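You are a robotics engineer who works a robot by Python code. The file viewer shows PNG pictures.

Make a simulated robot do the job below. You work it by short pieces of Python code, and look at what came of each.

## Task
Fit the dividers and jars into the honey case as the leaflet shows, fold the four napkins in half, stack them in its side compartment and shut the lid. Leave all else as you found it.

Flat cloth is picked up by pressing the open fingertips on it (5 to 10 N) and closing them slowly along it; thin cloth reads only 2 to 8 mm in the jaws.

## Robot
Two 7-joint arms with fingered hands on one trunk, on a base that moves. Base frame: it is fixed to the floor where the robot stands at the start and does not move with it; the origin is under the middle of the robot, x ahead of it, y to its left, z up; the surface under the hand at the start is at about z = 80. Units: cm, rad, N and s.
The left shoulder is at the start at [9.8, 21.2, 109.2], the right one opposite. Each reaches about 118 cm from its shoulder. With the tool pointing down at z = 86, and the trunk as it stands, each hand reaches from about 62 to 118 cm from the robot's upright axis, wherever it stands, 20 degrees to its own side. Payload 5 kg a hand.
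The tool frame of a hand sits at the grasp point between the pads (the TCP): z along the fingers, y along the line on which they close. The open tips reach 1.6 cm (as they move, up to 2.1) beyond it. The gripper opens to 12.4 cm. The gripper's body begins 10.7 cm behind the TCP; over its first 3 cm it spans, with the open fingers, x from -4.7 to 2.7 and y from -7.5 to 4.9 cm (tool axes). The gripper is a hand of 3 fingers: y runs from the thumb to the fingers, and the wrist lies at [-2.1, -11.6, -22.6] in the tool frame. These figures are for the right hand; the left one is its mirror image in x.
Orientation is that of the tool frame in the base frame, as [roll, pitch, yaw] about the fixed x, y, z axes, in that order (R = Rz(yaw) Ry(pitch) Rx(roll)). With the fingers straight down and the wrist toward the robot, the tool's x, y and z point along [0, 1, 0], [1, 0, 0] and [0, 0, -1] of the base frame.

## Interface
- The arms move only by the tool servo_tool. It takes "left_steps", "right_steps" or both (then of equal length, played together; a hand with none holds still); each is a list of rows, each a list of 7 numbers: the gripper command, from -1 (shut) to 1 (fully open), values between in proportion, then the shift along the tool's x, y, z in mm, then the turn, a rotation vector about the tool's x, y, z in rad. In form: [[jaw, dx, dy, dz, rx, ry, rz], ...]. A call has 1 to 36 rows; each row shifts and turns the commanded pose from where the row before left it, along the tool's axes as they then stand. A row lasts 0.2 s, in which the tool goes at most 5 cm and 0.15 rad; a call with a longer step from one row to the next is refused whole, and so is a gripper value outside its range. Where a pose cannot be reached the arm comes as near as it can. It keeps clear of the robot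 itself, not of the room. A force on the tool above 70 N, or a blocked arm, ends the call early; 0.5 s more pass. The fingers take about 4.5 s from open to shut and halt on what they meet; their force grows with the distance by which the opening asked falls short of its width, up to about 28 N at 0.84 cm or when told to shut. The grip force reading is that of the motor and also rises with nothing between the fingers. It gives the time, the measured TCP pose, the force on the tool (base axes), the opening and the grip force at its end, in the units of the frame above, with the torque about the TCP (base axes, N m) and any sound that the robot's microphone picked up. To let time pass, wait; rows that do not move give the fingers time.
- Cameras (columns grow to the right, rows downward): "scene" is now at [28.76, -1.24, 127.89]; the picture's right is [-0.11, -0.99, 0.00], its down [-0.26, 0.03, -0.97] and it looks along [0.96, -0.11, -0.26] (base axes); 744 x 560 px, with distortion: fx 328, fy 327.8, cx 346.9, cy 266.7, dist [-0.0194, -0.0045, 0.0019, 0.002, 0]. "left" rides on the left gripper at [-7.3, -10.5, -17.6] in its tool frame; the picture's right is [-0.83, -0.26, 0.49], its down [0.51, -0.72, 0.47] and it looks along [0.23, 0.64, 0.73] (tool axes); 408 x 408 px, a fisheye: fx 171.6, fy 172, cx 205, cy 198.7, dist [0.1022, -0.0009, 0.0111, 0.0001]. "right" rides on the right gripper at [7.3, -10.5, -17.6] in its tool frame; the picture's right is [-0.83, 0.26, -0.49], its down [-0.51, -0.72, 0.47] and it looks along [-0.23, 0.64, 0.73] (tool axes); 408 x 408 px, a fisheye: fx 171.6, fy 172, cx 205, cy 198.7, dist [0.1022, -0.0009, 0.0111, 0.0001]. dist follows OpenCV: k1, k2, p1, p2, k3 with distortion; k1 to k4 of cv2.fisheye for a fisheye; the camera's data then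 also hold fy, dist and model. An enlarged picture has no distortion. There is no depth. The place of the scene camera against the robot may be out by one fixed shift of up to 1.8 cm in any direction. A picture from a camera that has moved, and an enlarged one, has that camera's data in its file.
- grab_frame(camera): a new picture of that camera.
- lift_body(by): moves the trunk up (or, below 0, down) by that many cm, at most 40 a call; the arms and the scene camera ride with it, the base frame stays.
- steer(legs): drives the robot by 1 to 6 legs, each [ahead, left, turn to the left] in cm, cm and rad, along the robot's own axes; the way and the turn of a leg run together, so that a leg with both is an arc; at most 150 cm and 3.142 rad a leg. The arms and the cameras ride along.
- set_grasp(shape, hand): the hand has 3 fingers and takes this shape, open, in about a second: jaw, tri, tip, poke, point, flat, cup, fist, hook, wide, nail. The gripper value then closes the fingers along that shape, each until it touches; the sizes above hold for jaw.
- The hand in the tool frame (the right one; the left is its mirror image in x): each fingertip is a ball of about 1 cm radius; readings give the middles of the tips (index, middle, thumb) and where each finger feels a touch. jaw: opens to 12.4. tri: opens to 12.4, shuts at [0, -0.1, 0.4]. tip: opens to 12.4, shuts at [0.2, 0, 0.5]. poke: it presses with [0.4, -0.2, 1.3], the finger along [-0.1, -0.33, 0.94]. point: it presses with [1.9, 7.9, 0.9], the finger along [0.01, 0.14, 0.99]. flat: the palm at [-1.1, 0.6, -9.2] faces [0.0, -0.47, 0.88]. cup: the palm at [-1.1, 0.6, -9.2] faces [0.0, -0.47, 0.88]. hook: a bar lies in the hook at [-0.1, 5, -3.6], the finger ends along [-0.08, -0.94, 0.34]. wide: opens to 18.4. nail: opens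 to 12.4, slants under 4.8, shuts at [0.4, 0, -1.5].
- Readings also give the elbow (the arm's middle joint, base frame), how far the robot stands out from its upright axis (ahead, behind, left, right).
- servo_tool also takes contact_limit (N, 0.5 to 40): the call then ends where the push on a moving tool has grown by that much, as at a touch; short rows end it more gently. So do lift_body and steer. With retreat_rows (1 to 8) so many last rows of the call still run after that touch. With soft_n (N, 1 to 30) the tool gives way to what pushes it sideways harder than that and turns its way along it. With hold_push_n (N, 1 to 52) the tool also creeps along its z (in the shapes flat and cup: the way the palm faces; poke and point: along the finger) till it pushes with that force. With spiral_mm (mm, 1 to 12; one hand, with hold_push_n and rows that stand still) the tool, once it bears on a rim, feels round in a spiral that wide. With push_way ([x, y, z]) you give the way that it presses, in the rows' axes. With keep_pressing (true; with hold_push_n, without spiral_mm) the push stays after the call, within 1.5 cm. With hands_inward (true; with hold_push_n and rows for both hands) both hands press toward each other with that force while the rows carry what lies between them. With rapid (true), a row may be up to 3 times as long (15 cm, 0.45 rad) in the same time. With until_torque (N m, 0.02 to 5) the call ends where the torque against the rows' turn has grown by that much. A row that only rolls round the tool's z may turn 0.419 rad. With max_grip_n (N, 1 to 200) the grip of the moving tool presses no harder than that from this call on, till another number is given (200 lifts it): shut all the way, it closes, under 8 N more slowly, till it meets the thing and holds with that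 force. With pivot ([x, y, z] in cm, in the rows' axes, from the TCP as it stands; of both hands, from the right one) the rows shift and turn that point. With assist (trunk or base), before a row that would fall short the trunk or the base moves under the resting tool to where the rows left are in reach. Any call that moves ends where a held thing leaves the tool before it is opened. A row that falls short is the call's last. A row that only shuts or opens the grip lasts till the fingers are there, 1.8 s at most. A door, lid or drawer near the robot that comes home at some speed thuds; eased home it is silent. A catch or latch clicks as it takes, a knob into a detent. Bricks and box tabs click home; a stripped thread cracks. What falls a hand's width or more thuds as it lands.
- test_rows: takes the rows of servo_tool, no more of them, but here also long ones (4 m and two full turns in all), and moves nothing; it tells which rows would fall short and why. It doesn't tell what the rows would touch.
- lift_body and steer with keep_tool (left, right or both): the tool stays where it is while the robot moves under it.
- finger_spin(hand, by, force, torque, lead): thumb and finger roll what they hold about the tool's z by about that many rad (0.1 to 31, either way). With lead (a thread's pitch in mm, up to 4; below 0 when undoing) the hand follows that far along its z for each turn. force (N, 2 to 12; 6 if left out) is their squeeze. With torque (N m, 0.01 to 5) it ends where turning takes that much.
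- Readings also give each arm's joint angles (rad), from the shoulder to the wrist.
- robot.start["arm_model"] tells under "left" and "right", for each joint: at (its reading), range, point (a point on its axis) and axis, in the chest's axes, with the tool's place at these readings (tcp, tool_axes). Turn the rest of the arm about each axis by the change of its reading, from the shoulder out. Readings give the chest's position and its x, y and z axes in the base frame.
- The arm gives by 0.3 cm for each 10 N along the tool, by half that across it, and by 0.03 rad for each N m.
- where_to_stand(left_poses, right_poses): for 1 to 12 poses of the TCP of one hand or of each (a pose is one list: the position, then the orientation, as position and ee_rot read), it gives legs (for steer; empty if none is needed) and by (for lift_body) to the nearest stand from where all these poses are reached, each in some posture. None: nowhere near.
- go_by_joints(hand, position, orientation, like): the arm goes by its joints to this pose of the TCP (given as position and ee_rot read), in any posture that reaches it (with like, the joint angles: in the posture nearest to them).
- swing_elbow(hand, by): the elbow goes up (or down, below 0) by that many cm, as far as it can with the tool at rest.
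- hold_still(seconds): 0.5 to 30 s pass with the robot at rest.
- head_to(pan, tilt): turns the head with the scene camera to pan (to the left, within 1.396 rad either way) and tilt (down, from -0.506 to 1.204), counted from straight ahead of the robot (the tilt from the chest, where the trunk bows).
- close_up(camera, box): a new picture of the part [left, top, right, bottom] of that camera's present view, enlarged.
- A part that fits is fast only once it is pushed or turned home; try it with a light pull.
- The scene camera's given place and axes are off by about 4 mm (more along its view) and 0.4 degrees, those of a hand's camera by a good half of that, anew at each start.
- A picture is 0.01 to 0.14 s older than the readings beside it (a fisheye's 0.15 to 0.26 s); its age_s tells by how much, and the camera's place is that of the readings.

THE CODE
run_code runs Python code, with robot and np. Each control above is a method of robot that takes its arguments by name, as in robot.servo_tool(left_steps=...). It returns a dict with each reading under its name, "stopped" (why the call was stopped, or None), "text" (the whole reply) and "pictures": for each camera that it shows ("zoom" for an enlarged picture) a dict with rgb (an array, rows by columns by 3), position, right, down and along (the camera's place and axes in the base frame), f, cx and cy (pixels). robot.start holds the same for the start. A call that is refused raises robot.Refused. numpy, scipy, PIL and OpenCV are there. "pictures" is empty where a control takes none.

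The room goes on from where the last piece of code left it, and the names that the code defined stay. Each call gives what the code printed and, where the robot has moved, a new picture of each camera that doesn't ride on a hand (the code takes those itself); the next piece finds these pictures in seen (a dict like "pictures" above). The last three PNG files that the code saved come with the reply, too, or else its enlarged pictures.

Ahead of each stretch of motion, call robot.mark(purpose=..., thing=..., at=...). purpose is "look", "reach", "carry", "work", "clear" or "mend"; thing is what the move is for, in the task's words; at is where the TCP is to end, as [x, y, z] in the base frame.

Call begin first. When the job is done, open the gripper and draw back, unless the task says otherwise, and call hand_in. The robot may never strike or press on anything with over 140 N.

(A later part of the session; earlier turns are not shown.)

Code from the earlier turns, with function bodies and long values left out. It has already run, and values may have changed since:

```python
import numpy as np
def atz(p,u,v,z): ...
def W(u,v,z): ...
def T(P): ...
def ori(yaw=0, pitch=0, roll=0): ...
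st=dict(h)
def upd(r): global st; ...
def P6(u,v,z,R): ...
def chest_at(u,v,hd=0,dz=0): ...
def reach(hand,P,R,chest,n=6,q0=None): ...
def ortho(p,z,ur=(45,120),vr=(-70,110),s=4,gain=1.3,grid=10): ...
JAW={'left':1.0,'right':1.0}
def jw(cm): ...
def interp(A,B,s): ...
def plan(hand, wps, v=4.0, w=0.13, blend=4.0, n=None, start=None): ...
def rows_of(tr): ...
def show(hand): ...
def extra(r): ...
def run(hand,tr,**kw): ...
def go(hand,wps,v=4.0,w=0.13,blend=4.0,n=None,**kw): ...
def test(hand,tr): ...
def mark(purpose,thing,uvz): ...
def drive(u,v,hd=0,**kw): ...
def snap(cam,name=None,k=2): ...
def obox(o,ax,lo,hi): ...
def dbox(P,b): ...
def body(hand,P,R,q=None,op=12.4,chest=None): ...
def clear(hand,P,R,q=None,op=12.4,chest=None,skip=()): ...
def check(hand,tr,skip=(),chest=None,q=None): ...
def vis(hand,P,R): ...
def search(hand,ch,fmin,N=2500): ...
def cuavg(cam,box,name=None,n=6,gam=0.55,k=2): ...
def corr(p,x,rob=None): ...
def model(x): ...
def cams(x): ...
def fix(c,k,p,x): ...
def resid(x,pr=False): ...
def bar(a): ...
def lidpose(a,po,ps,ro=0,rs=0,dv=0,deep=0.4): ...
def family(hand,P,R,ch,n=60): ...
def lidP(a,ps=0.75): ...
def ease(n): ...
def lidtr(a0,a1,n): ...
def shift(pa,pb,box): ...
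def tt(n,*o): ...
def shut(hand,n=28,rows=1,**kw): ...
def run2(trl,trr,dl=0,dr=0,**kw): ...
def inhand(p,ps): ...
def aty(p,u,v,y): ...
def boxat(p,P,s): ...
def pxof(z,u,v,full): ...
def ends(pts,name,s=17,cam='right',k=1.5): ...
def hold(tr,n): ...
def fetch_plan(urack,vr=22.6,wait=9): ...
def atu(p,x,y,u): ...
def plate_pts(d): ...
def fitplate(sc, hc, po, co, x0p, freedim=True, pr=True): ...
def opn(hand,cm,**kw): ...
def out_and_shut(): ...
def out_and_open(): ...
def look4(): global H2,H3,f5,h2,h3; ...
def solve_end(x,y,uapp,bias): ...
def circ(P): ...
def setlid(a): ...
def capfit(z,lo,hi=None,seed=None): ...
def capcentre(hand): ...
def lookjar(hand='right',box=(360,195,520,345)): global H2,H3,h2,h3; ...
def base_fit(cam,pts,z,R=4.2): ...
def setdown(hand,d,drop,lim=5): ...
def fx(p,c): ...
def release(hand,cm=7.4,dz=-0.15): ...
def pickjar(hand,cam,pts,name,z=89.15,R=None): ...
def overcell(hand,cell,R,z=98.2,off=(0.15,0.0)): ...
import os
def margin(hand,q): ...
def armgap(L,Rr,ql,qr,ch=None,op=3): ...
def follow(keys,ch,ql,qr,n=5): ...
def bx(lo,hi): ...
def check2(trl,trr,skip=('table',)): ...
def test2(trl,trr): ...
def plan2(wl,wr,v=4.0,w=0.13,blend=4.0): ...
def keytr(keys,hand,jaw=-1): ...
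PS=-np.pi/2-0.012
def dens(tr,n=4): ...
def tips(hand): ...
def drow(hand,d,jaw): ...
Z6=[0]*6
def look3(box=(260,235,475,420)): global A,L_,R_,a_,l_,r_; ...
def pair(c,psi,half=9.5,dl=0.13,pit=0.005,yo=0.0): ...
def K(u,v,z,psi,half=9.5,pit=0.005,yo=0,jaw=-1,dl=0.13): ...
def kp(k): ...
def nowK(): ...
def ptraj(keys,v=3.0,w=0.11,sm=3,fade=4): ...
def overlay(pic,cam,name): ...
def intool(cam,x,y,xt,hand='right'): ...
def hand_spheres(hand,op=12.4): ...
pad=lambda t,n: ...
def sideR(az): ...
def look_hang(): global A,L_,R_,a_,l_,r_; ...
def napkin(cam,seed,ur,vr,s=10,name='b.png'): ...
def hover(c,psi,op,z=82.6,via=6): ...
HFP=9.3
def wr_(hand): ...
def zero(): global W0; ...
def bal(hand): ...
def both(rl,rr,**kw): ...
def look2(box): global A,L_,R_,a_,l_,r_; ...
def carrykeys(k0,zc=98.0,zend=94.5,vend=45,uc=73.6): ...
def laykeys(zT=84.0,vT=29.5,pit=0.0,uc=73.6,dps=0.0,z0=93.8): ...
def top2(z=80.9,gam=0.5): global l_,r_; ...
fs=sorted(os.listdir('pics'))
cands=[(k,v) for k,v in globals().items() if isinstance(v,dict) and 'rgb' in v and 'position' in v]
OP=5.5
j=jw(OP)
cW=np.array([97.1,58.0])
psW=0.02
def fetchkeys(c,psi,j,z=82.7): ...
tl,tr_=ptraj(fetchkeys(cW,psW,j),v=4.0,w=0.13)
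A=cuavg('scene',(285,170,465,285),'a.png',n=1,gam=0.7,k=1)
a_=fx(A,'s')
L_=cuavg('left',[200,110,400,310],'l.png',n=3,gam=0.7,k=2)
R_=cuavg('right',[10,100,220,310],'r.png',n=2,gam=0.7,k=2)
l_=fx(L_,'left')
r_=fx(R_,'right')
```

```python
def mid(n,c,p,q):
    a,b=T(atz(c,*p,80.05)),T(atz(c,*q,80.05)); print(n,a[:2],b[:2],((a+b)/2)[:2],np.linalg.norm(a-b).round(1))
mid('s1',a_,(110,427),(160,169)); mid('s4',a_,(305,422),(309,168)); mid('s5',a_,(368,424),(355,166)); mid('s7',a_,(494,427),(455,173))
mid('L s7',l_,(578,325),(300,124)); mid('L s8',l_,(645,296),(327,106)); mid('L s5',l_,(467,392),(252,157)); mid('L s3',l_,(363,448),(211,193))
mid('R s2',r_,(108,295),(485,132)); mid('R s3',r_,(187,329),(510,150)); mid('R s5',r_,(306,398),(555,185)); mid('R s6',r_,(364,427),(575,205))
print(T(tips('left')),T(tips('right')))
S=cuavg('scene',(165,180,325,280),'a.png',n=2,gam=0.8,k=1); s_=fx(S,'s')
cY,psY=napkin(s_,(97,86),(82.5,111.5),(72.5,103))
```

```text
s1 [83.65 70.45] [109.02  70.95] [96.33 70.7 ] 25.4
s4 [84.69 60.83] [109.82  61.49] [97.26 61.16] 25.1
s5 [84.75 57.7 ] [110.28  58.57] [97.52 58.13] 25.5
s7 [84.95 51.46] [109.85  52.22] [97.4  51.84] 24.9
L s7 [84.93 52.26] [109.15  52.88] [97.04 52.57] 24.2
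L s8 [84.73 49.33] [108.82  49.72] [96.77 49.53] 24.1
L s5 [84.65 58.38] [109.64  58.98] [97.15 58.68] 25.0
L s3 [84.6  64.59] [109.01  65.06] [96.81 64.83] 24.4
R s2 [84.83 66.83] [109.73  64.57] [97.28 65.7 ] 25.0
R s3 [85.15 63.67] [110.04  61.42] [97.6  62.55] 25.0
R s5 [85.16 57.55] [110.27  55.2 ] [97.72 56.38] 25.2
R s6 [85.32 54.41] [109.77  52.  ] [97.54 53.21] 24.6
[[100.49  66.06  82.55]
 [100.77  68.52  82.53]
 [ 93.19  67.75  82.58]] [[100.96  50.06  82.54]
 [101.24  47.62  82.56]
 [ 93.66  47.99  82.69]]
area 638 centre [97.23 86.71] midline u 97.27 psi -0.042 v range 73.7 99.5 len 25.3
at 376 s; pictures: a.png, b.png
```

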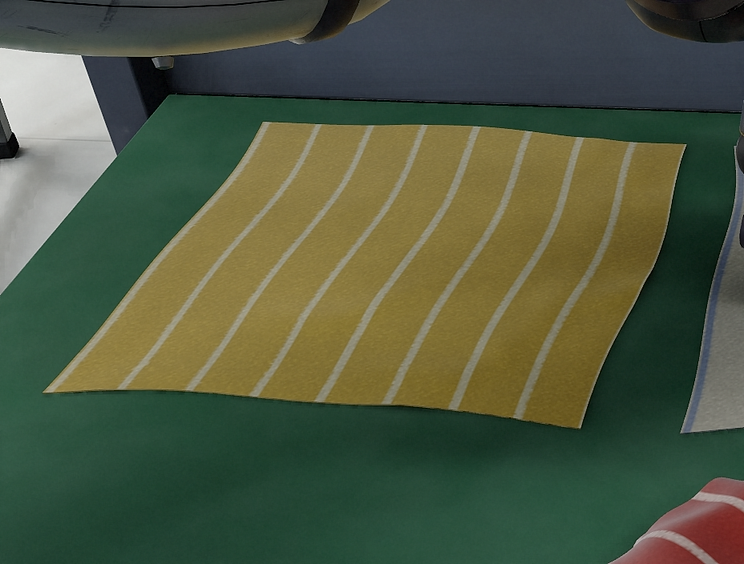

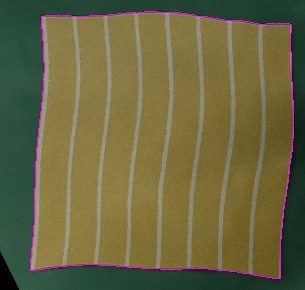

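```python
def press(dl,dr,N=7):
    zero(); j=JAW['left']
    both([drow('left',dl,j)]+[[j]+Z6]*4,[drow('right',dr,j)]+[[j]+Z6]*4,hold_push_n=N)
    b=[bal('left'),bal('right')]; print('balance',np.round(b,2))
    half=(st['left_opening']/2+1)/100
    fr=[t/max(f*half,0.1) for f,t in b]
    if max(abs(x) for x in fr)>0.45:
        a=[float(np.clip(0.066*t*(1.3 if abs(x)>0.85 else 1),-0.025,0.025)) for (f,t),x in zip(b,fr)]; print('level',a)
        both([[j,0,0,0,a[0],0,0]]+[[j]+Z6]*2,[[j,0,0,0,a[1],0,0]]+[[j]+Z6]*2,hold_push_n=N)
        b=[bal('left'),bal('right')]; print('balance',np.round(b,2)); fr=[t/max(f*half,0.1) for f,t in b]
    return fr
mark('work','white napkin',[*cW,81.3])
fr=press((-0.2,-0.1,-1.2),(-0.15,0.15,-0.8)); print(fr)
if max(abs(x) for x in fr)<0.65:
    rows=[[-1]+Z6]*2
    both(rows,rows,hold_push_n=7,max_grip_n=18); print(bal('left'),bal('right'),st['left_fingertips'],st['right_fingertips'])
look2((285,170,465,285))
```

```text
> left_mean force: [-0.11, -0.71, 4.4]
  > left_touch: [[-1.34, 3.85, 1.74], -, -]
  > right_mean force: [-0.02, -0.92, 5.58]
  > left joints allow a turn about the tool's z of: [2.269, -2.443]
  > right joints allow a turn about the tool's z of: [2.618, -0.524]
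left t 377.8 uvz [96.66 67.19 81.24] y [ 0.99 -0.11  0.  ] z [ 0.    0.01 -1.  ] F [-0.08 -0.35  6.5 ] Tq [0.16 0.18 0.06] open 5.44 grip 0.1 elbow [ 57.23 103.02 113.89] q [ 2.34  0.56 -1.9   1.54  1.12 -0.94  1.08] stop None
right t 377.8 uvz [97.29 48.79 81.9 ] y [0.99 0.15 0.01] z [ 0.01 -0.   -1.  ] F [ 0.27 -1.51  6.7 ] Tq [ 0.09 -0.14  0.  ] open 5.3 grip 0.0 elbow [ 56.7   13.77 115.38] q [ 2.38  0.6  -1.95  1.54 -1.97  0.88 -2.12] stop None
balance [[ 6.3   0.19]
 [ 6.5  -0.13]]
level [0.012472520506567733, -0.008731008737922456]
  > left_mean force: [0.32, -0.86, 6.91]
  > left_touch: [[-1.43, 3.94, 1.67], -, -]
  > right_mean force: [0.49, -1.51, 6.55]
  > right_touch: [-, -, [0.46, -4.26, 1.62]]
  > left joints allow a turn about the tool's z of: [2.269, -2.443]
  > right joints allow a turn about the tool's z of: [2.618, -0.524]
left t 378.9 uvz [96.68 67.18 81.23] y [ 0.99 -0.11 -0.  ] z [-0.    0.01 -1.  ] F [ 1.01 -1.21  7.7 ] Tq [0.14 0.02 0.06] open 5.54 grip 0.1 elbow [ 57.23 103.02 113.89] q [ 2.34  0.56 -1.9   1.54  1.12 -0.94  1.07] stop None
right t 378.9 uvz [97.27 48.75 81.86] y [0.99 0.15 0.01] z [ 0.01 -0.   -1.  ] F [ 1.07 -1.08  5.8 ] Tq [0.03 0.06 0.04] open 5.51 grip 0.0 elbow [ 56.59  13.72 115.42] q [ 2.38  0.6  -1.95  1.54 -1.97  0.88 -2.12] stop None
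balance [[7.5  0.05]
 [5.59 0.09]]
[np.float64(0.18216896868241378), np.float64(0.4348054069975886)]
  > left_mean force: [-0.74, -0.14, 4.08]
  > right_mean force: [-0.74, -0.07, 8.43]
  > left joints allow a turn about the tool's z of: [2.269, -2.443]
  > right joints allow a turn about the tool's z of: [2.618, -0.524]
left t 383.0 uvz [96.65 67.2  81.1 ] y [ 0.99 -0.11 -0.  ] z [-0.    0.01 -1.  ] F [-0.98  0.04  5.6 ] Tq [ 0.04 -0.    0.03] open 0.0 grip 18.0 elbow [ 57.3  103.05 113.79] q [ 2.34  0.56 -1.89  1.54  1.12 -0.94  1.08] stop None
right t 383.0 uvz [97.25 48.84 81.75] y [0.99 0.15 0.01] z [ 0.01  0.   -1.  ] F [-0.97 -0.81  7.6 ] Tq [ 0.04  0.01 -0.01] open 0.17 grip 18.1 elbow [ 56.69  13.75 115.29] q [ 2.38  0.6  -1.95  1.54 -1.98  0.88 -2.12] stop None
(np.float64(5.396450586900785), np.float64(-0.021307030934344925)) (np.float64(7.40753299281929), np.float64(-0.0015478709776180384)) [[-0.74, 1.56, 0.3], [1.52, -0.21, 0.3], [-0.18, 0.18, 0.11]] [[0.9, 0.42, 0.28], [-1.51, -0.44, 0.28], [0.2, -1.11, 0.07]]
at 383 s; pictures: scene, a.png, l.png, r.png
```

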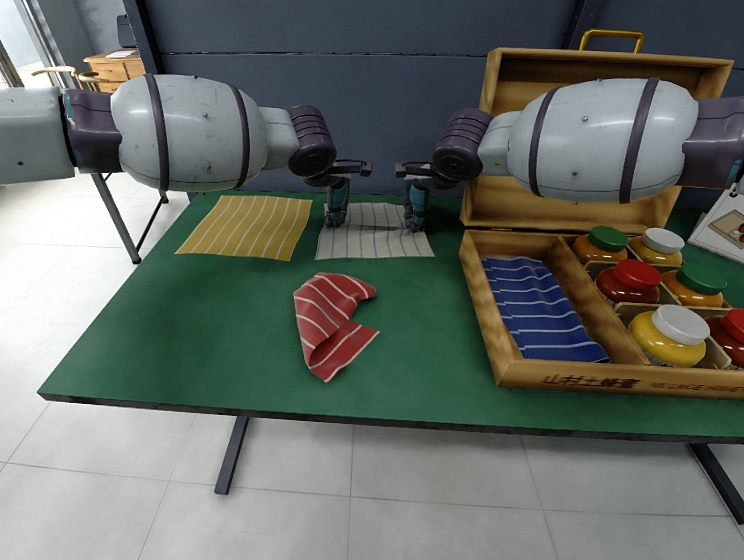

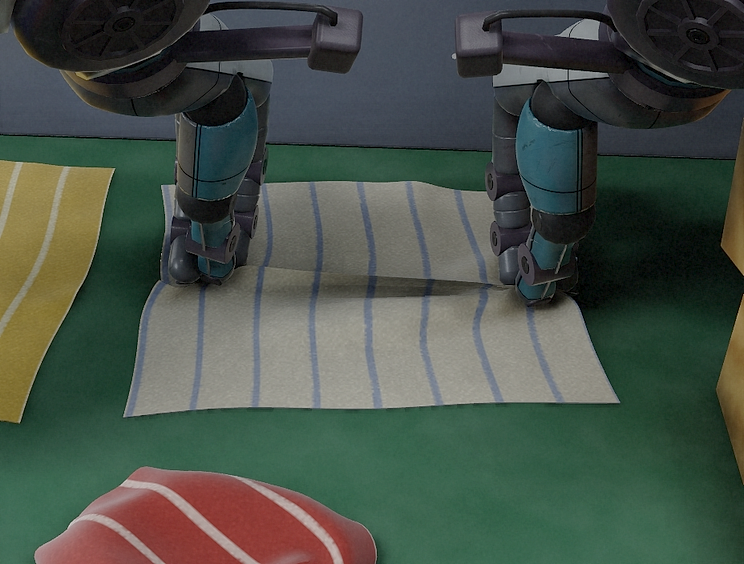

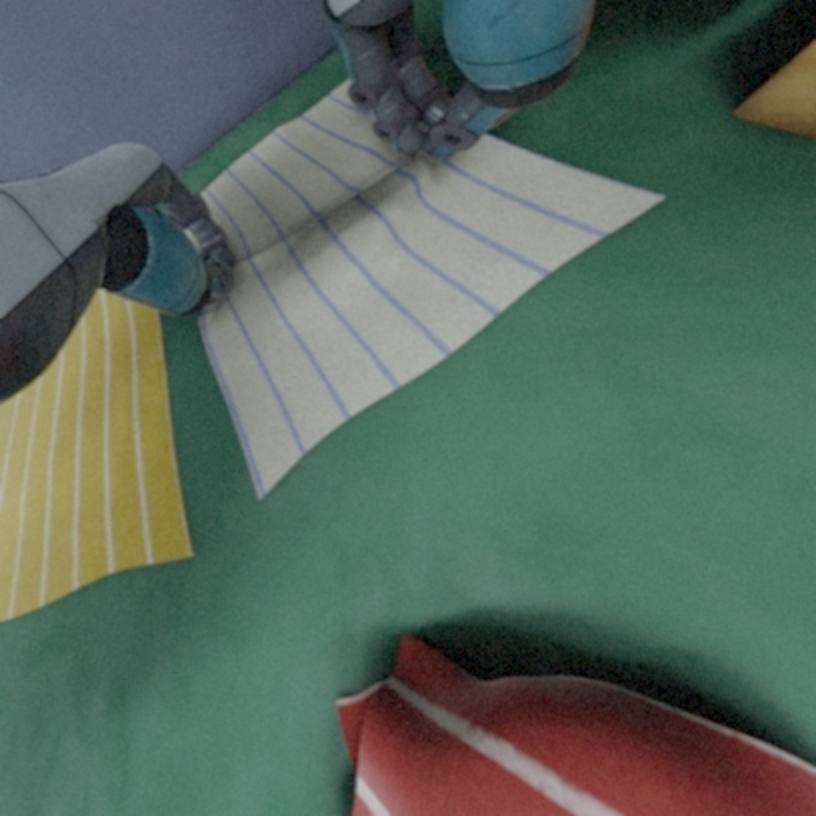

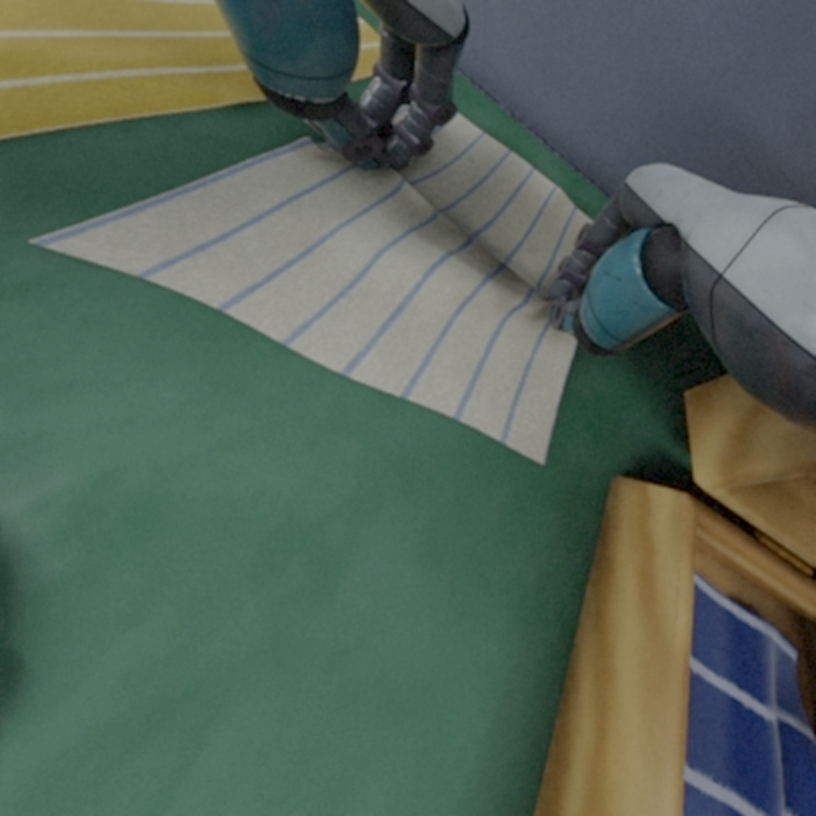

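```python
rows=[[-1,*(np.array([x,0,-d])),0,0,0] for x,d in zip([0]*7,(3,7,11,13,13,10,5))]
rl=[[a[0],a[1]-0.5,*a[2:]] for a in rows]; rr=[[a[0],a[1]+0.3,*a[2:]] for a in rows]
both(rl,rr); print(st['left_fingertips'],st['right_fingertips'])
look2((285,160,465,285))
```

```text
> left joints allow a turn about the tool's z of: [2.269, -2.443]
  > right joints allow a turn about the tool's z of: [2.618, -0.524]
  > stopped in row 5 (right hand): the held thing left the tool; the commanded pose is now the measured one
left t 384.3 uvz [96.74 66.98 84.46] y [ 0.99 -0.11 -0.01] z [-0.    0.01 -1.  ] F [ 0.16 -0.69 -0.6 ] Tq [ 0.09 -0.02  0.05] open 0.0 grip 3.0 elbow [ 56.98 103.05 115.59] q [ 2.38  0.56 -1.88  1.55  1.17 -0.98  1.05] stop stopped in row 5 (right hand): the held thing left the tool; the commanded pose is now the measured one
right t 384.3 uvz [97.25 48.89 84.97] y [0.99 0.15 0.01] z [ 0.01 -0.   -1.  ] F [ 0.22 -0.02  0.  ] Tq [0.02 0.04 0.  ] open 0.24 grip 6.8 elbow [ 56.26  13.49 116.79] q [ 2.41  0.61 -1.93  1.55 -1.94  0.91 -2.15] stop stopped in row 5 (right hand): the held thing left the tool; the commanded pose is now the measured one
[[-0.78, 1.66, 0.4], [1.49, -0.04, 0.18], [-0.15, 0.27, -0.08]] [[0.91, 0.35, 0.27], [-1.55, -0.01, 0.08], [0.04, -0.86, 0.08]]
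at 384 s; pictures: scene, a.png, l.png, r.png
```

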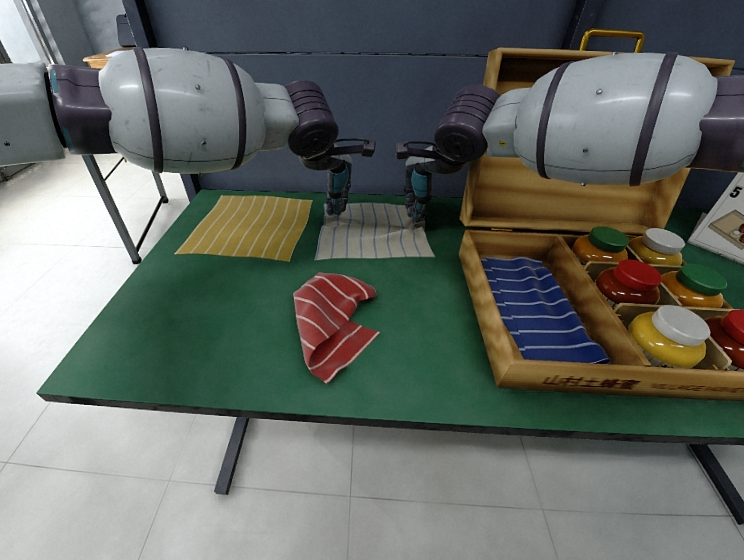

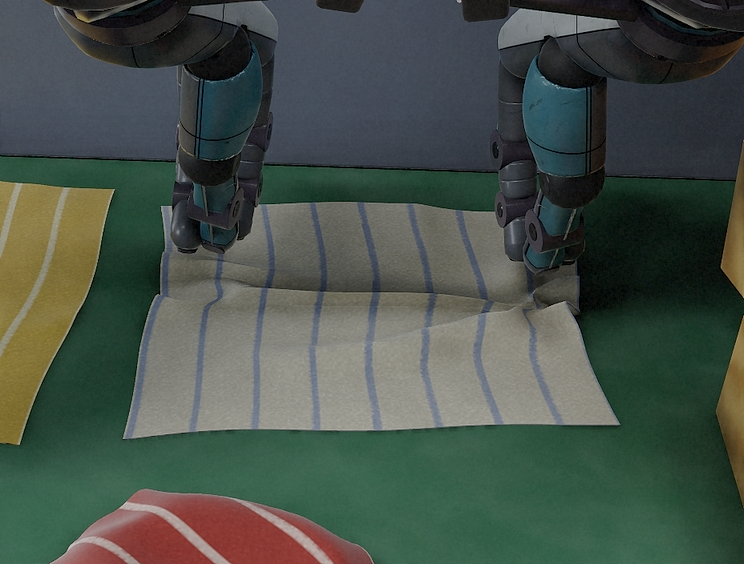

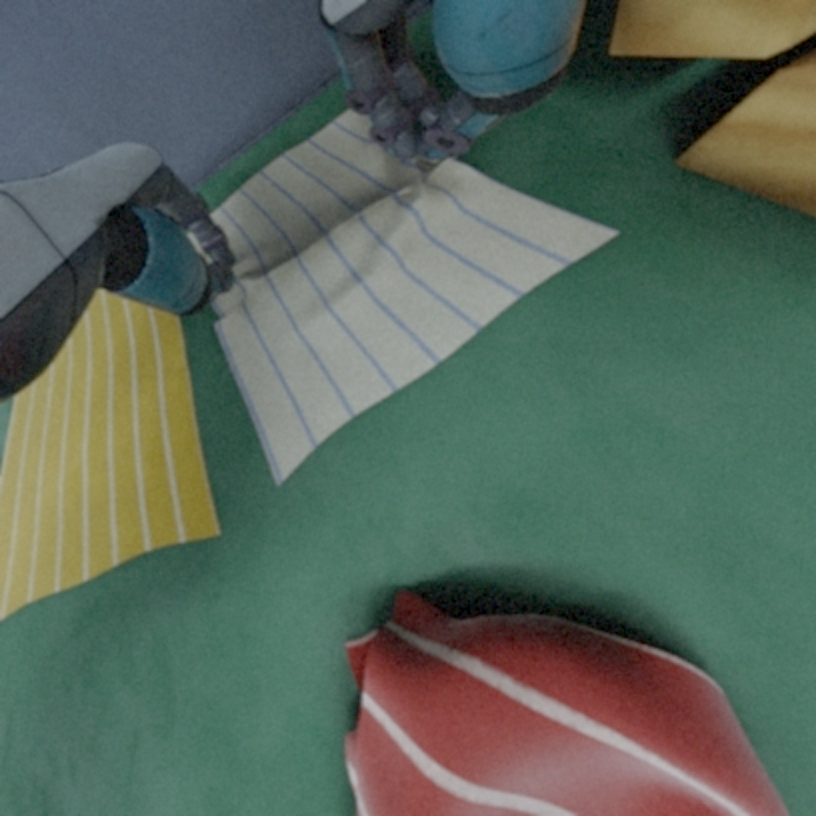

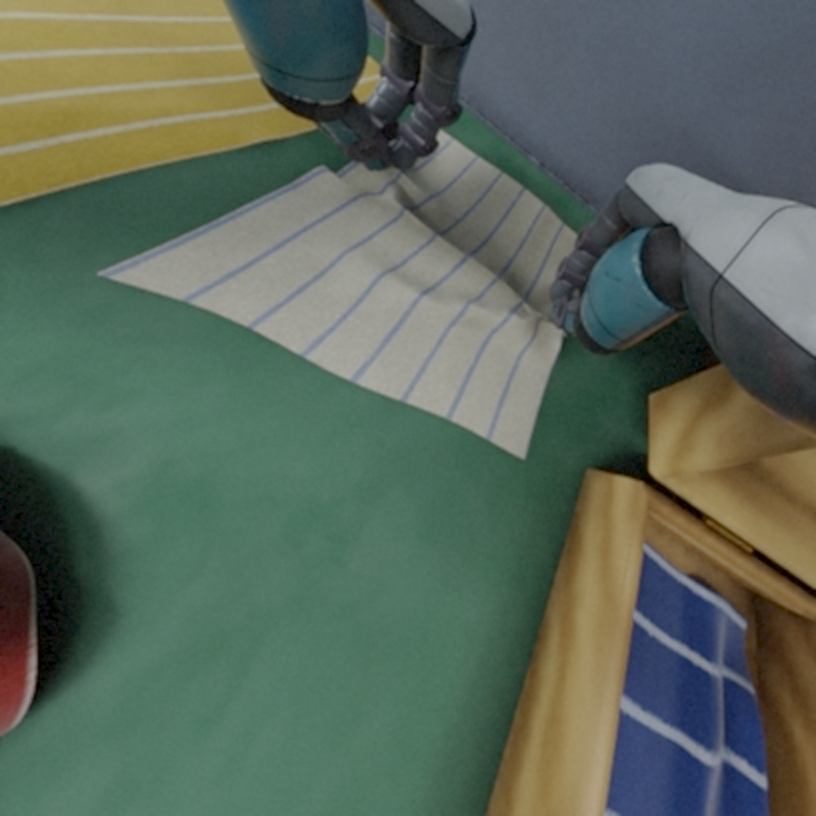

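```python
tt('ridge left end',(a_,160,297),(r_,324,167),(l_,215,322)); tt('s2',(a_,220,297),(r_,361,196),(l_,243,305)); tt('s3',(a_,267,289),(r_,404,211),(l_,268,274)); tt('s5',(a_,376,293),(r_,470,256),(l_,330,236)); tt('s7',(a_,487,302),(r_,524,302),(l_,396,193)); tt('s8',(a_,529,309),(r_,541,319),(l_,424,183)); tt('right end',(a_,570,303),(l_,446,158),(r_,565,333))
mid('s1',a_,(123,438),(162,207)); mid('s3',a_,(255,431),(265,204)); mid('s5',a_,(378,430),(362,202)); mid('s7',a_,(500,425),(458,210)); print(T(atz(a_,620,425,80.05)))
```

```text
ridge left end [95.9  69.6  80.91] [0.24, 0.31, 0.51]
s2 [95.67 66.31 81.15] [0.35, 0.43, 0.75]
s3 [96.92 63.54 80.87] [0.16, 0.3, 0.43]
s5 [96.95 57.38 80.79] [0.2, 0.49, 0.66]
s7 [96.75 51.24 80.58] [0.26, 0.31, 0.55]
s8 [96.37 49.08 80.39] [0.42, 0.31, 0.72]
right end [96.74 46.69 80.64] [0.35, 0.63, 0.34]
s1 [84.55 69.92] [107.06  70.59] [95.81 70.25] 22.5
s3 [85.55 63.36] [107.88  64.17] [96.72 63.77] 22.3
s5 [86.06 57.17] [108.56  58.09] [97.31 57.63] 22.5
s7 [86.88 50.99] [108.01  52.09] [97.45 51.54] 21.2
[87.3  44.91 80.05]
at 384 s; pictures: none, as the robot has not moved
```

```python
mark('mend','white napkin',[96.7,58,81.3])
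j=jw(6.5)
a,b=plan2([((96.2,67.2,82.3),ori(-0.11,0.0),j)],[((97.3,48.8,82.8),ori(0.15,0.004),j)],v=2)
a=a[:1]+[(p,R,j) for p,R,_ in a[1:]]; b=b[:1]+[(p,R,j) for p,R,_ in b[1:]]
run2(a,b)
fr=press((0,0,-0.6),(0,0,-0.5),N=7); print(fr)
def gather(ops,N=7):
    for op in ops:
        j=jw(op)
        r=upd(robot.servo_tool(left_steps=[[j]+Z6]*2,right_steps=[[j]+Z6]*2,hold_push_n=N,max_grip_n=24)); JAW['left']=JAW['right']=j
        print(op,st['t'],r['stopped'],np.round(bal('left'),2),np.round(bal('right'),2),st['left_opening'],st['right_opening'],[x[1] for x in st['left_fingertips']],[x[1] for x in st['right_fingertips']])
gather((5.4,4.3,3.2,2.1))
look2((285,170,465,285))
```

```text
> left joints allow a turn about the tool's z of: [2.443, -2.618]
  > right joints allow a turn about the tool's z of: [2.618, -0.524]
left t 387.0 uvz [96.09 67.25 82.27] y [ 0.99 -0.11  0.01] z [ 0.01 -0.   -1.  ] F [-0.04 -0.98  0.1 ] Tq [ 0.16 -0.    0.08] open 6.53 grip 0.0 elbow [ 56.85 103.75 114.31] q [ 2.34  0.58 -1.88  1.57  1.11 -0.96  1.09] stop None
right t 387.0 uvz [97.24 48.87 82.85] y [0.99 0.15 0.01] z [ 0.01 -0.   -1.  ] F [-0.04  0.09 -0.1 ] Tq [-0.01 -0.01 -0.02] open 6.29 grip 0.0 elbow [ 56.54  13.6  115.72] q [ 2.39  0.6  -1.94  1.55 -1.97  0.89 -2.13] stop None
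  > left_mean force: [0.61, -0.8, 4.98]
  > left_touch: [[-1.49, 4.48, 1.55], -, [-0.52, -4.88, 1.62]]
  > right_mean force: [0.32, -0.53, 5.17]
  > left joints allow a turn about the tool's z of: [2.443, -2.618]
  > right joints allow a turn about the tool's z of: [2.618, -0.524]
left t 388.5 uvz [96.13 67.23 81.21] y [ 0.99 -0.11  0.  ] z [ 0. -0. -1.] F [ 0.58 -0.1   6.8 ] Tq [0.13 0.23 0.04] open 6.56 grip 0.0 elbow [ 56.99 103.59 113.61] q [ 2.33  0.58 -1.88  1.56  1.1  -0.95  1.09] stop None
right t 388.5 uvz [97.21 48.82 81.88] y [0.99 0.15 0.01] z [ 0.01 -0.   -1.  ] F [ 1.15 -0.73  7.6 ] Tq [0.02 0.16 0.01] open 6.46 grip 0.1 elbow [ 56.69  13.76 115.1 ] q [ 2.37  0.6  -1.94  1.54 -1.98  0.89 -2.13] stop None
balance [[6.7  0.24]
 [7.69 0.18]]
level [0.01582922864239857, 0.012117823892650884]
  > left_mean force: [0.69, -0.74, 6.6]
  > left_touch: [-, [1.34, 4.02, 1.57], -]
  > right_mean force: [0.2, -0.61, 7.06]
  > left joints allow a turn about the tool's z of: [2.269, -2.443]
  > right joints allow a turn about the tool's z of: [2.618, -0.524]
left t 389.8 uvz [96.18 67.26 81.2 ] y [ 0.99 -0.11 -0.  ] z [-0.  0. -1.] F [ 1.   -0.36  6.2 ] Tq [ 0.17 -0.24  0.07] open 6.49 grip 0.0 elbow [ 57.04 103.49 113.5 ] q [ 2.33  0.57 -1.88  1.55  1.11 -0.96  1.08] stop None
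right t 389.8 uvz [97.24 48.83 81.89] y [0.99 0.15 0.  ] z [ 0.  0. -1.] F [-0.49 -0.94  6.7 ] Tq [ 0.05 -0.24 -0.02] open 6.43 grip 0.0 elbow [ 56.69  13.76 115.1 ] q [ 2.37  0.6  -1.94  1.54 -1.97  0.89 -2.13] stop None
balance [[ 6.1  -0.22]
 [ 6.8  -0.24]]
[np.float64(-0.829798986355622), np.float64(-0.8261682431562878)]
5.4 391.1 None [ 5.82 -0.21] [ 7.49 -0.14] 3.43 3.47 [2.47, 2.7, -1.95] [2.49, 2.74, -2.1]
4.3 393.1 stopped in row 2 (right hand): the held thing left the tool; the commanded pose is now the measured one [1.1  0.02] [ 1.6  -0.08] 4.32 4.28 [3.41, 3.11, -3.28] [3.13, 3.11, -3.32]
3.2 395.0 None [7.91 0.01] [7.48 0.08] 2.35 2.28 [1.69, 2.09, -1.58] [1.71, 2.01, -1.69]
2.1 396.1 None [8.1  0.01] [ 6.76 -0.07] 1.67 2.01 [1.56, 1.77, -1.56] [1.61, 1.9, -1.69]
at 396 s; pictures: scene, a.png, l.png, r.png
```

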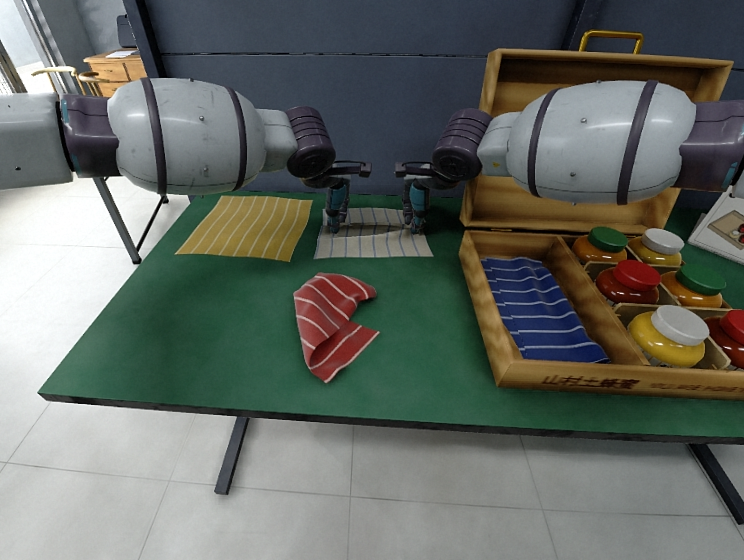

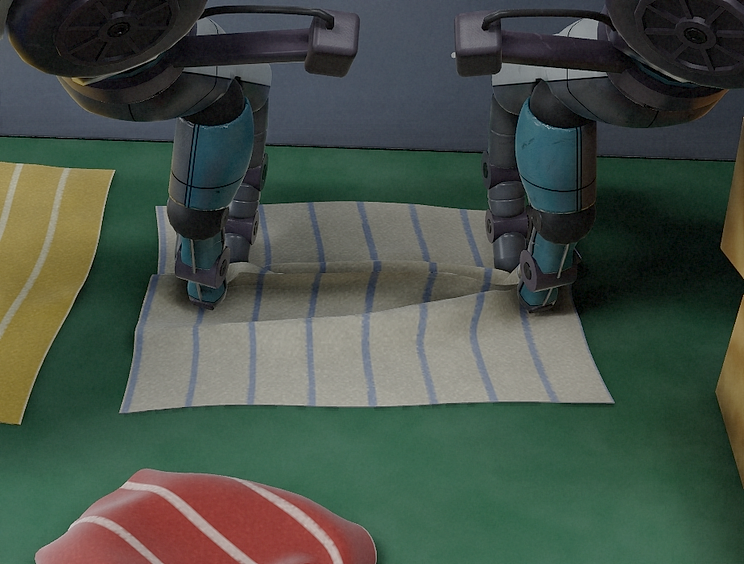

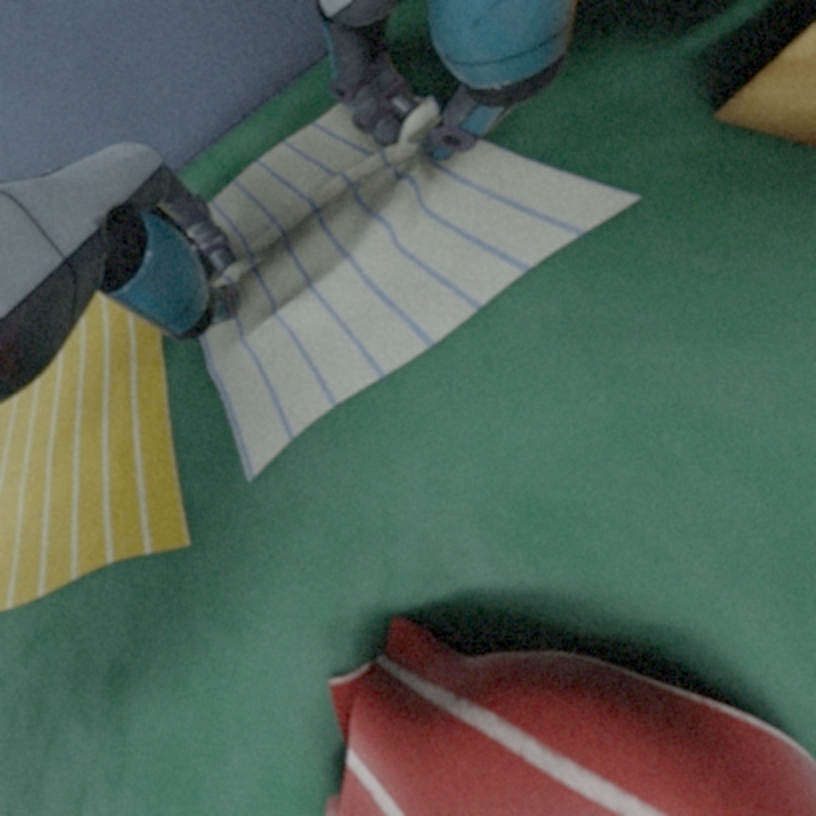

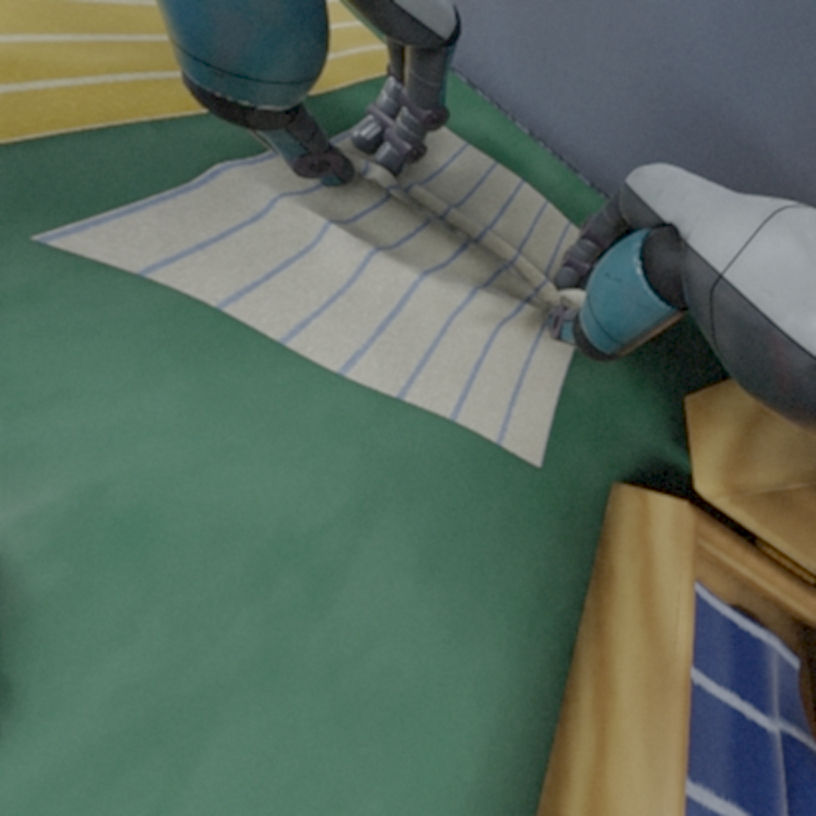

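```python
mid('s1',a_,(120,413),(157,207)); mid('s3',a_,(250,406),(262,205)); mid('s5',a_,(372,406),(362,202)); mid('s7',a_,(492,402),(462,209)); print(T(atz(a_,614,403,80.05)))
tt('hump s2',(r_,275,198),(a_,200,322)); tt('hump s3',(r_,328,222),(a_,253,322),(l_,262,326)); tt('ridge s3',(r_,388,193),(a_,262,268),(l_,256,270)); tt('ridge s7',(r_,510,262),(a_,488,270),(l_,385,160))
R_=cuavg('right',[55,120,135,200],'r.png',n=2,gam=0.7,k=2); L_=cuavg('left',[280,125,360,205],'l.png',n=3,gam=0.7,k=2)
print(T(tips('left')),T(tips('right')))
```

```text
s1 [84.92 70.16] [104.72  70.66] [94.82 70.41] 19.8
s3 [85.92 63.67] [105.42  64.24] [95.67 63.96] 19.5
s5 [86.35 57.49] [106.21  58.1 ] [96.28 57.79] 19.9
s7 [87.1  51.39] [105.82  51.96] [96.46 51.67] 18.7
[87.44 45.18 80.05]
hump s2 [91.71 66.68 80.88] [0.09, 0.09]
hump s3 [91.94 64.55 80.85] [0.69, 0.64, 1.28]
ridge s3 [95.45 63.66 81.65] [0.56, 0.35, 0.68]
ridge s7 [95.84 52.7  82.61] [1.36, 1.42, 0.12]
[[97.69 66.13 80.71]
 [98.18 68.61 80.73]
 [94.7  67.43 80.96]] [[98.98 49.9  81.45]
 [99.61 47.73 81.29]
 [95.82 48.73 81.63]]
at 396 s; pictures: r.png, l.png
```

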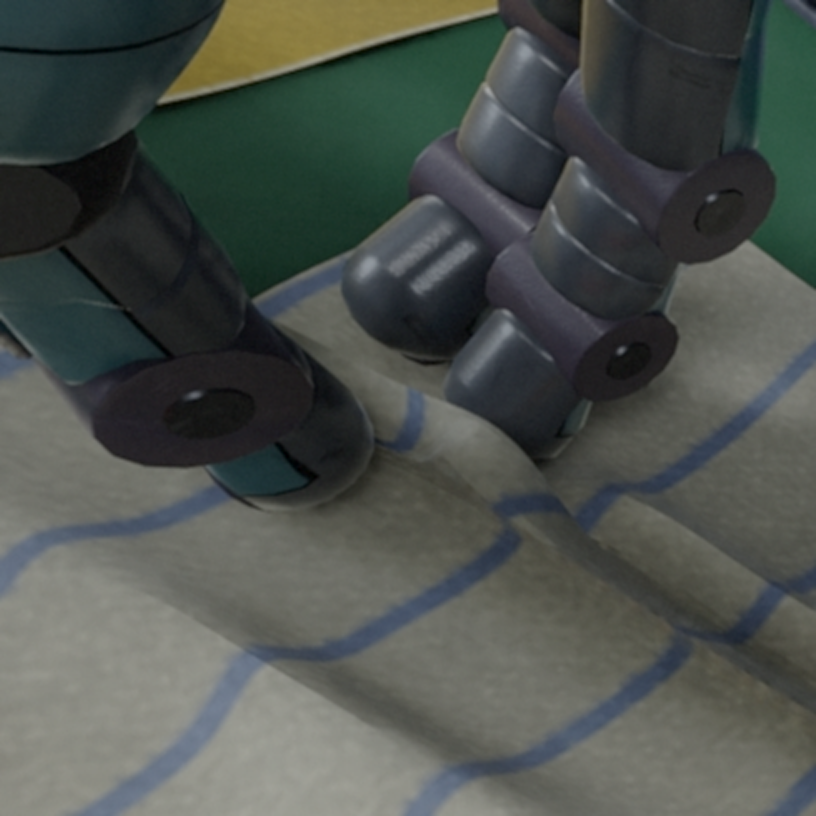

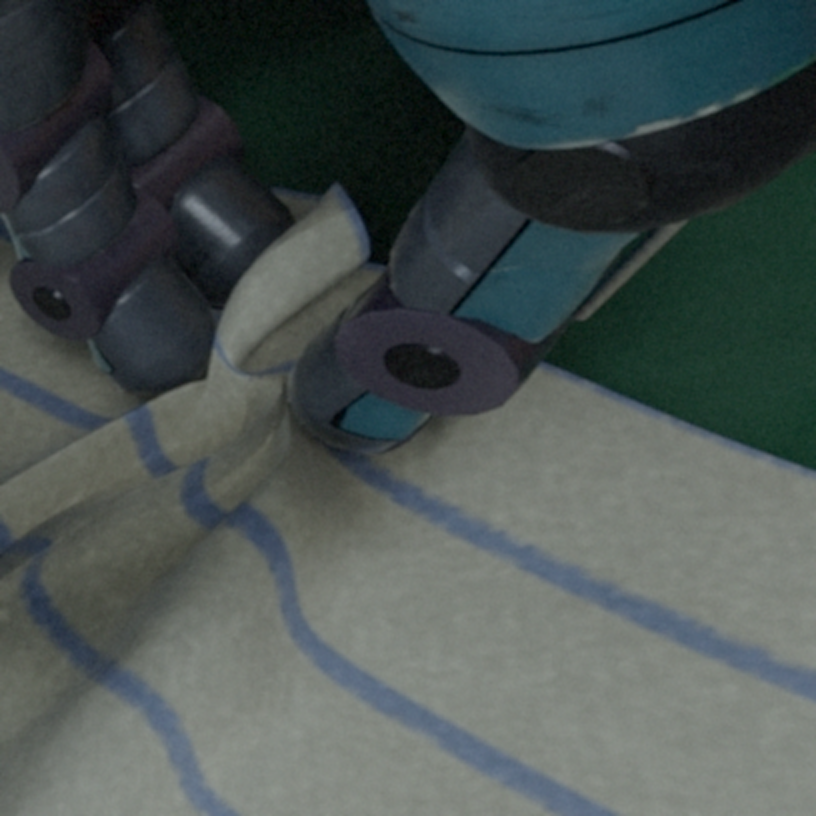

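```python
oL,oR=5.6,5.0; sL,sR=(oL-1.7)/2,(oR-2.0)/2
both([[jw(1.9),0,0,-5,0,0,0]]+[[jw(1.7+(oL-1.7)*s),0,-sL*10/4,0,-0.003,0,0] for s in(0.4,0.7,1,1)]+[[jw(oL)]+Z6],
     [[jw(2.1),0,0,-5,0,0,0]]+[[jw(2.0+(oR-2.0)*s),0,-sR*10/4,0,-0.003,0,0] for s in(0.4,0.7,1,1)]+[[jw(oR)]+Z6])
zero()
both([[jw(oL),0,0,3,0,0,0]]+[[jw(oL)]+Z6]*4,[[jw(oR),0,0,3,0,0,0]]+[[jw(oR)]+Z6]*4,hold_push_n=8)
print(bal('left'),bal('right')); print(T(tips('left')),T(tips('right')))
look2((285,170,465,285))
```

```text
> left joints allow a turn about the tool's z of: [3.316, -2.618]
  > right joints allow a turn about the tool's z of: [2.967, -0.524]
left t 397.8 uvz [94.26 67.42 81.23] y [ 0.99 -0.11 -0.  ] z [-0. -0. -1.] F [-0.23 -0.52 -0.2 ] Tq [ 0.05 -0.07  0.04] open 5.88 grip 3.7 elbow [ 56.26 104.89 113.4 ] q [ 2.32  0.61 -1.87  1.63  1.08 -0.98  1.12] stop None
right t 397.8 uvz [95.93 48.61 81.88] y [0.99 0.15 0.02] z [ 0.01  0.01 -1.  ] F [1.13 0.12 1.3 ] Tq [0.03 0.06 0.  ] open 5.44 grip 7.3 elbow [ 56.02  12.52 115.1 ] q [ 2.37  0.63 -1.93  1.6  -2.02  0.89 -2.08] stop None
  > left_mean force: [-0.99, -0.55, 9.63]
  > left_touch: [-, -, [-0.5, -3.62, 1.56]]
  > right_mean force: [-2.65, 0.29, 7.34]
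  > right_touch: [-, -, [0.52, -4.17, 1.68]]
  > left joints allow a turn about the tool's z of: [2.793, -2.618]
  > right joints allow a turn about the tool's z of: [2.793, -0.524]
  > stopped in row 5 (right hand): the held thing left the tool; the commanded pose is now the measured one
left t 399.3 uvz [94.29 67.36 81.19] y [ 0.99 -0.11 -0.01] z [-0.01 -0.01 -1.  ] F [ 0.09 -0.5   2.5 ] Tq [0.06 0.02 0.03] open 4.86 grip 1.5 elbow [ 56.3  104.81 113.2 ] q [ 2.32  0.61 -1.86  1.62  1.09 -0.98  1.11] stop stopped in row 5 (right hand): the held thing left the tool; the commanded pose is now the measured one
right t 399.3 uvz [95.93 48.69 81.87] y [0.99 0.15 0.01] z [ 0.01  0.01 -1.  ] F [0.91 0.14 2.2 ] Tq [ 0.04 -0.02 -0.01] open 5.07 grip 0.0 elbow [ 56.05  12.65 115.01] q [ 2.37  0.63 -1.93  1.59 -2.01  0.9  -2.09] stop stopped in row 5 (right hand): the held thing left the tool; the commanded pose is now the measured one
(np.float64(2.702052962757366), np.float64(0.09426258981174888)) (np.float64(0.9019783552732856), np.float64(-0.08582259601453211))
[[97.65 66.29 80.8 ]
 [97.81 68.52 80.71]
 [91.2  67.67 80.86]] [[99.23 50.08 81.44]
 [99.53 47.72 81.42]
 [92.32 48.19 81.62]]
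at 400 s; pictures: scene, a.png, l.png, r.png
```

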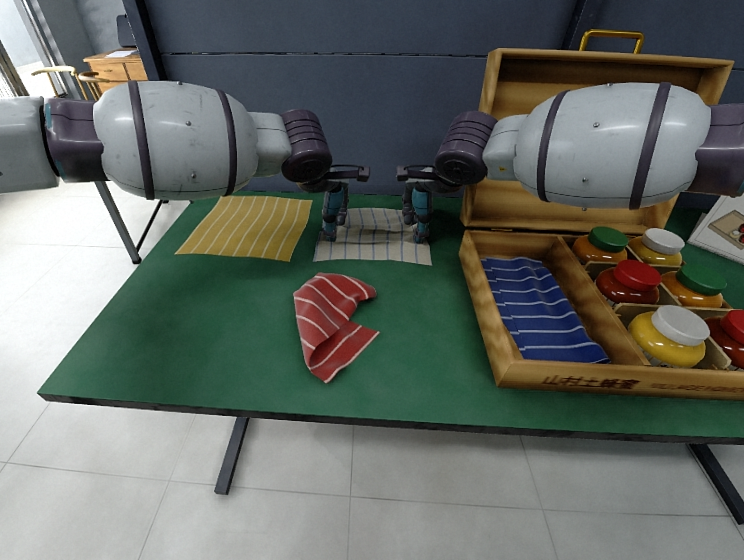

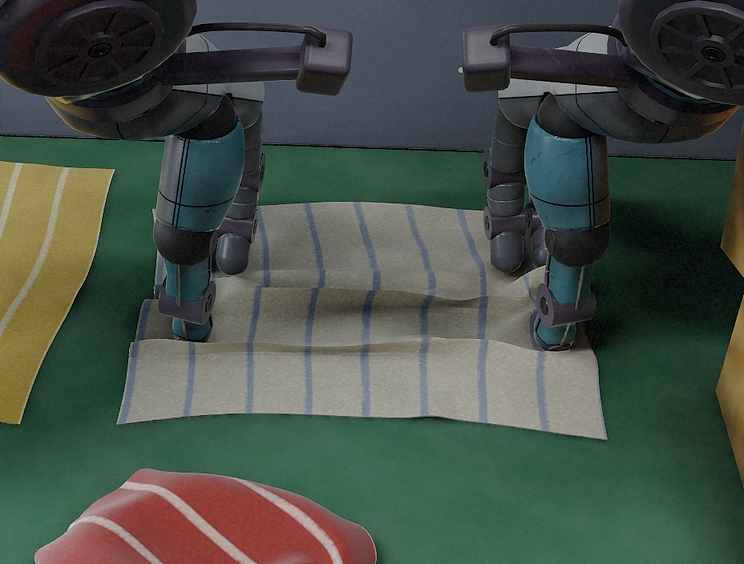

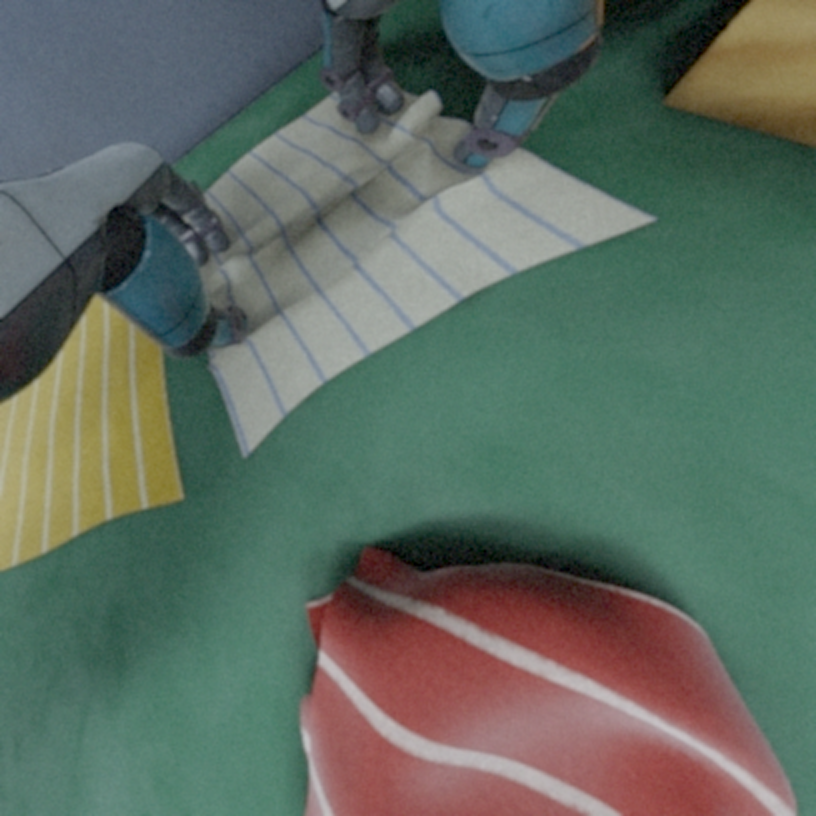

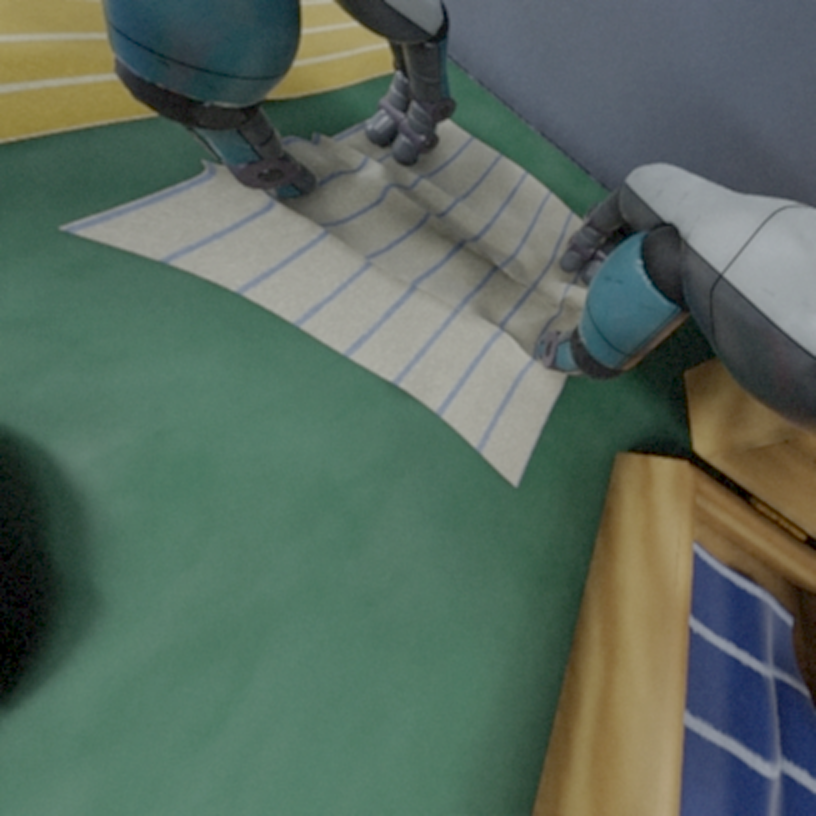

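```python
W0={'left':(np.array(W(-0.04,-0.98,0.1)),np.array(W(0.1,-0.03,0.06))),'right':(np.zeros(3),np.zeros(3))}
rl=[[jw(5.0),0,0,1,-0.006,0,0],[jw(5.0)]+Z6]+[[-1]+Z6]*2; rr=[[jw(5.1),0,0,1,-0.006,0,0],[jw(5.1)]+Z6]+[[-1]+Z6]*2
r=both(rl,rr,hold_push_n=7,max_grip_n=16); print(bal('left'),bal('right'),st['left_fingertips'],st['right_fingertips'])
look2((285,170,465,285))
```

```text
> left_mean force: [-1.81, -0.24, 6.91]
  > left_touch: [-, -, [-0.4, -2.24, 1.55]]
  > right_mean force: [-2.18, 0.73, 6.73]
  > right_touch: [-, -, [0.57, -2.69, 1.69]]
  > left joints allow a turn about the tool's z of: [2.793, -2.618]
  > right joints allow a turn about the tool's z of: [2.967, -0.524]
left t 403.0 uvz [94.19 67.26 81.17] y [ 0.99 -0.11 -0.  ] z [-0.   -0.01 -1.  ] F [-2.61 -1.02  7.6 ] Tq [0.12 0.13 0.06] open 0.0 grip 15.8 elbow [ 56.3  104.82 113.02] q [ 2.31  0.61 -1.86  1.62  1.07 -0.98  1.12] stop None
right t 403.0 uvz [95.68 48.71 81.88] y [0.99 0.15 0.01] z [ 0.01  0.01 -1.  ] F [-3.47  0.36  5.8 ] Tq [-0.02  0.19 -0.02] open 0.0 grip 15.6 elbow [ 55.98  12.54 114.91] q [ 2.37  0.63 -1.93  1.6  -2.01  0.9  -2.09] stop None
(np.float64(7.495720396702173), np.float64(0.12331431763220488)) (np.float64(5.840971958193697), np.float64(0.13372108574205532)) [[-0.72, -0.01, 0.44], [1.56, 0.04, 0.28], [0.05, -1.8, 0.23]] [[0.83, -0.51, 0.11], [-1.57, -0.3, 0.19], [-0.01, -2.17, 0.3]]
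at 403 s; pictures: scene, a.png, l.png, r.png
```

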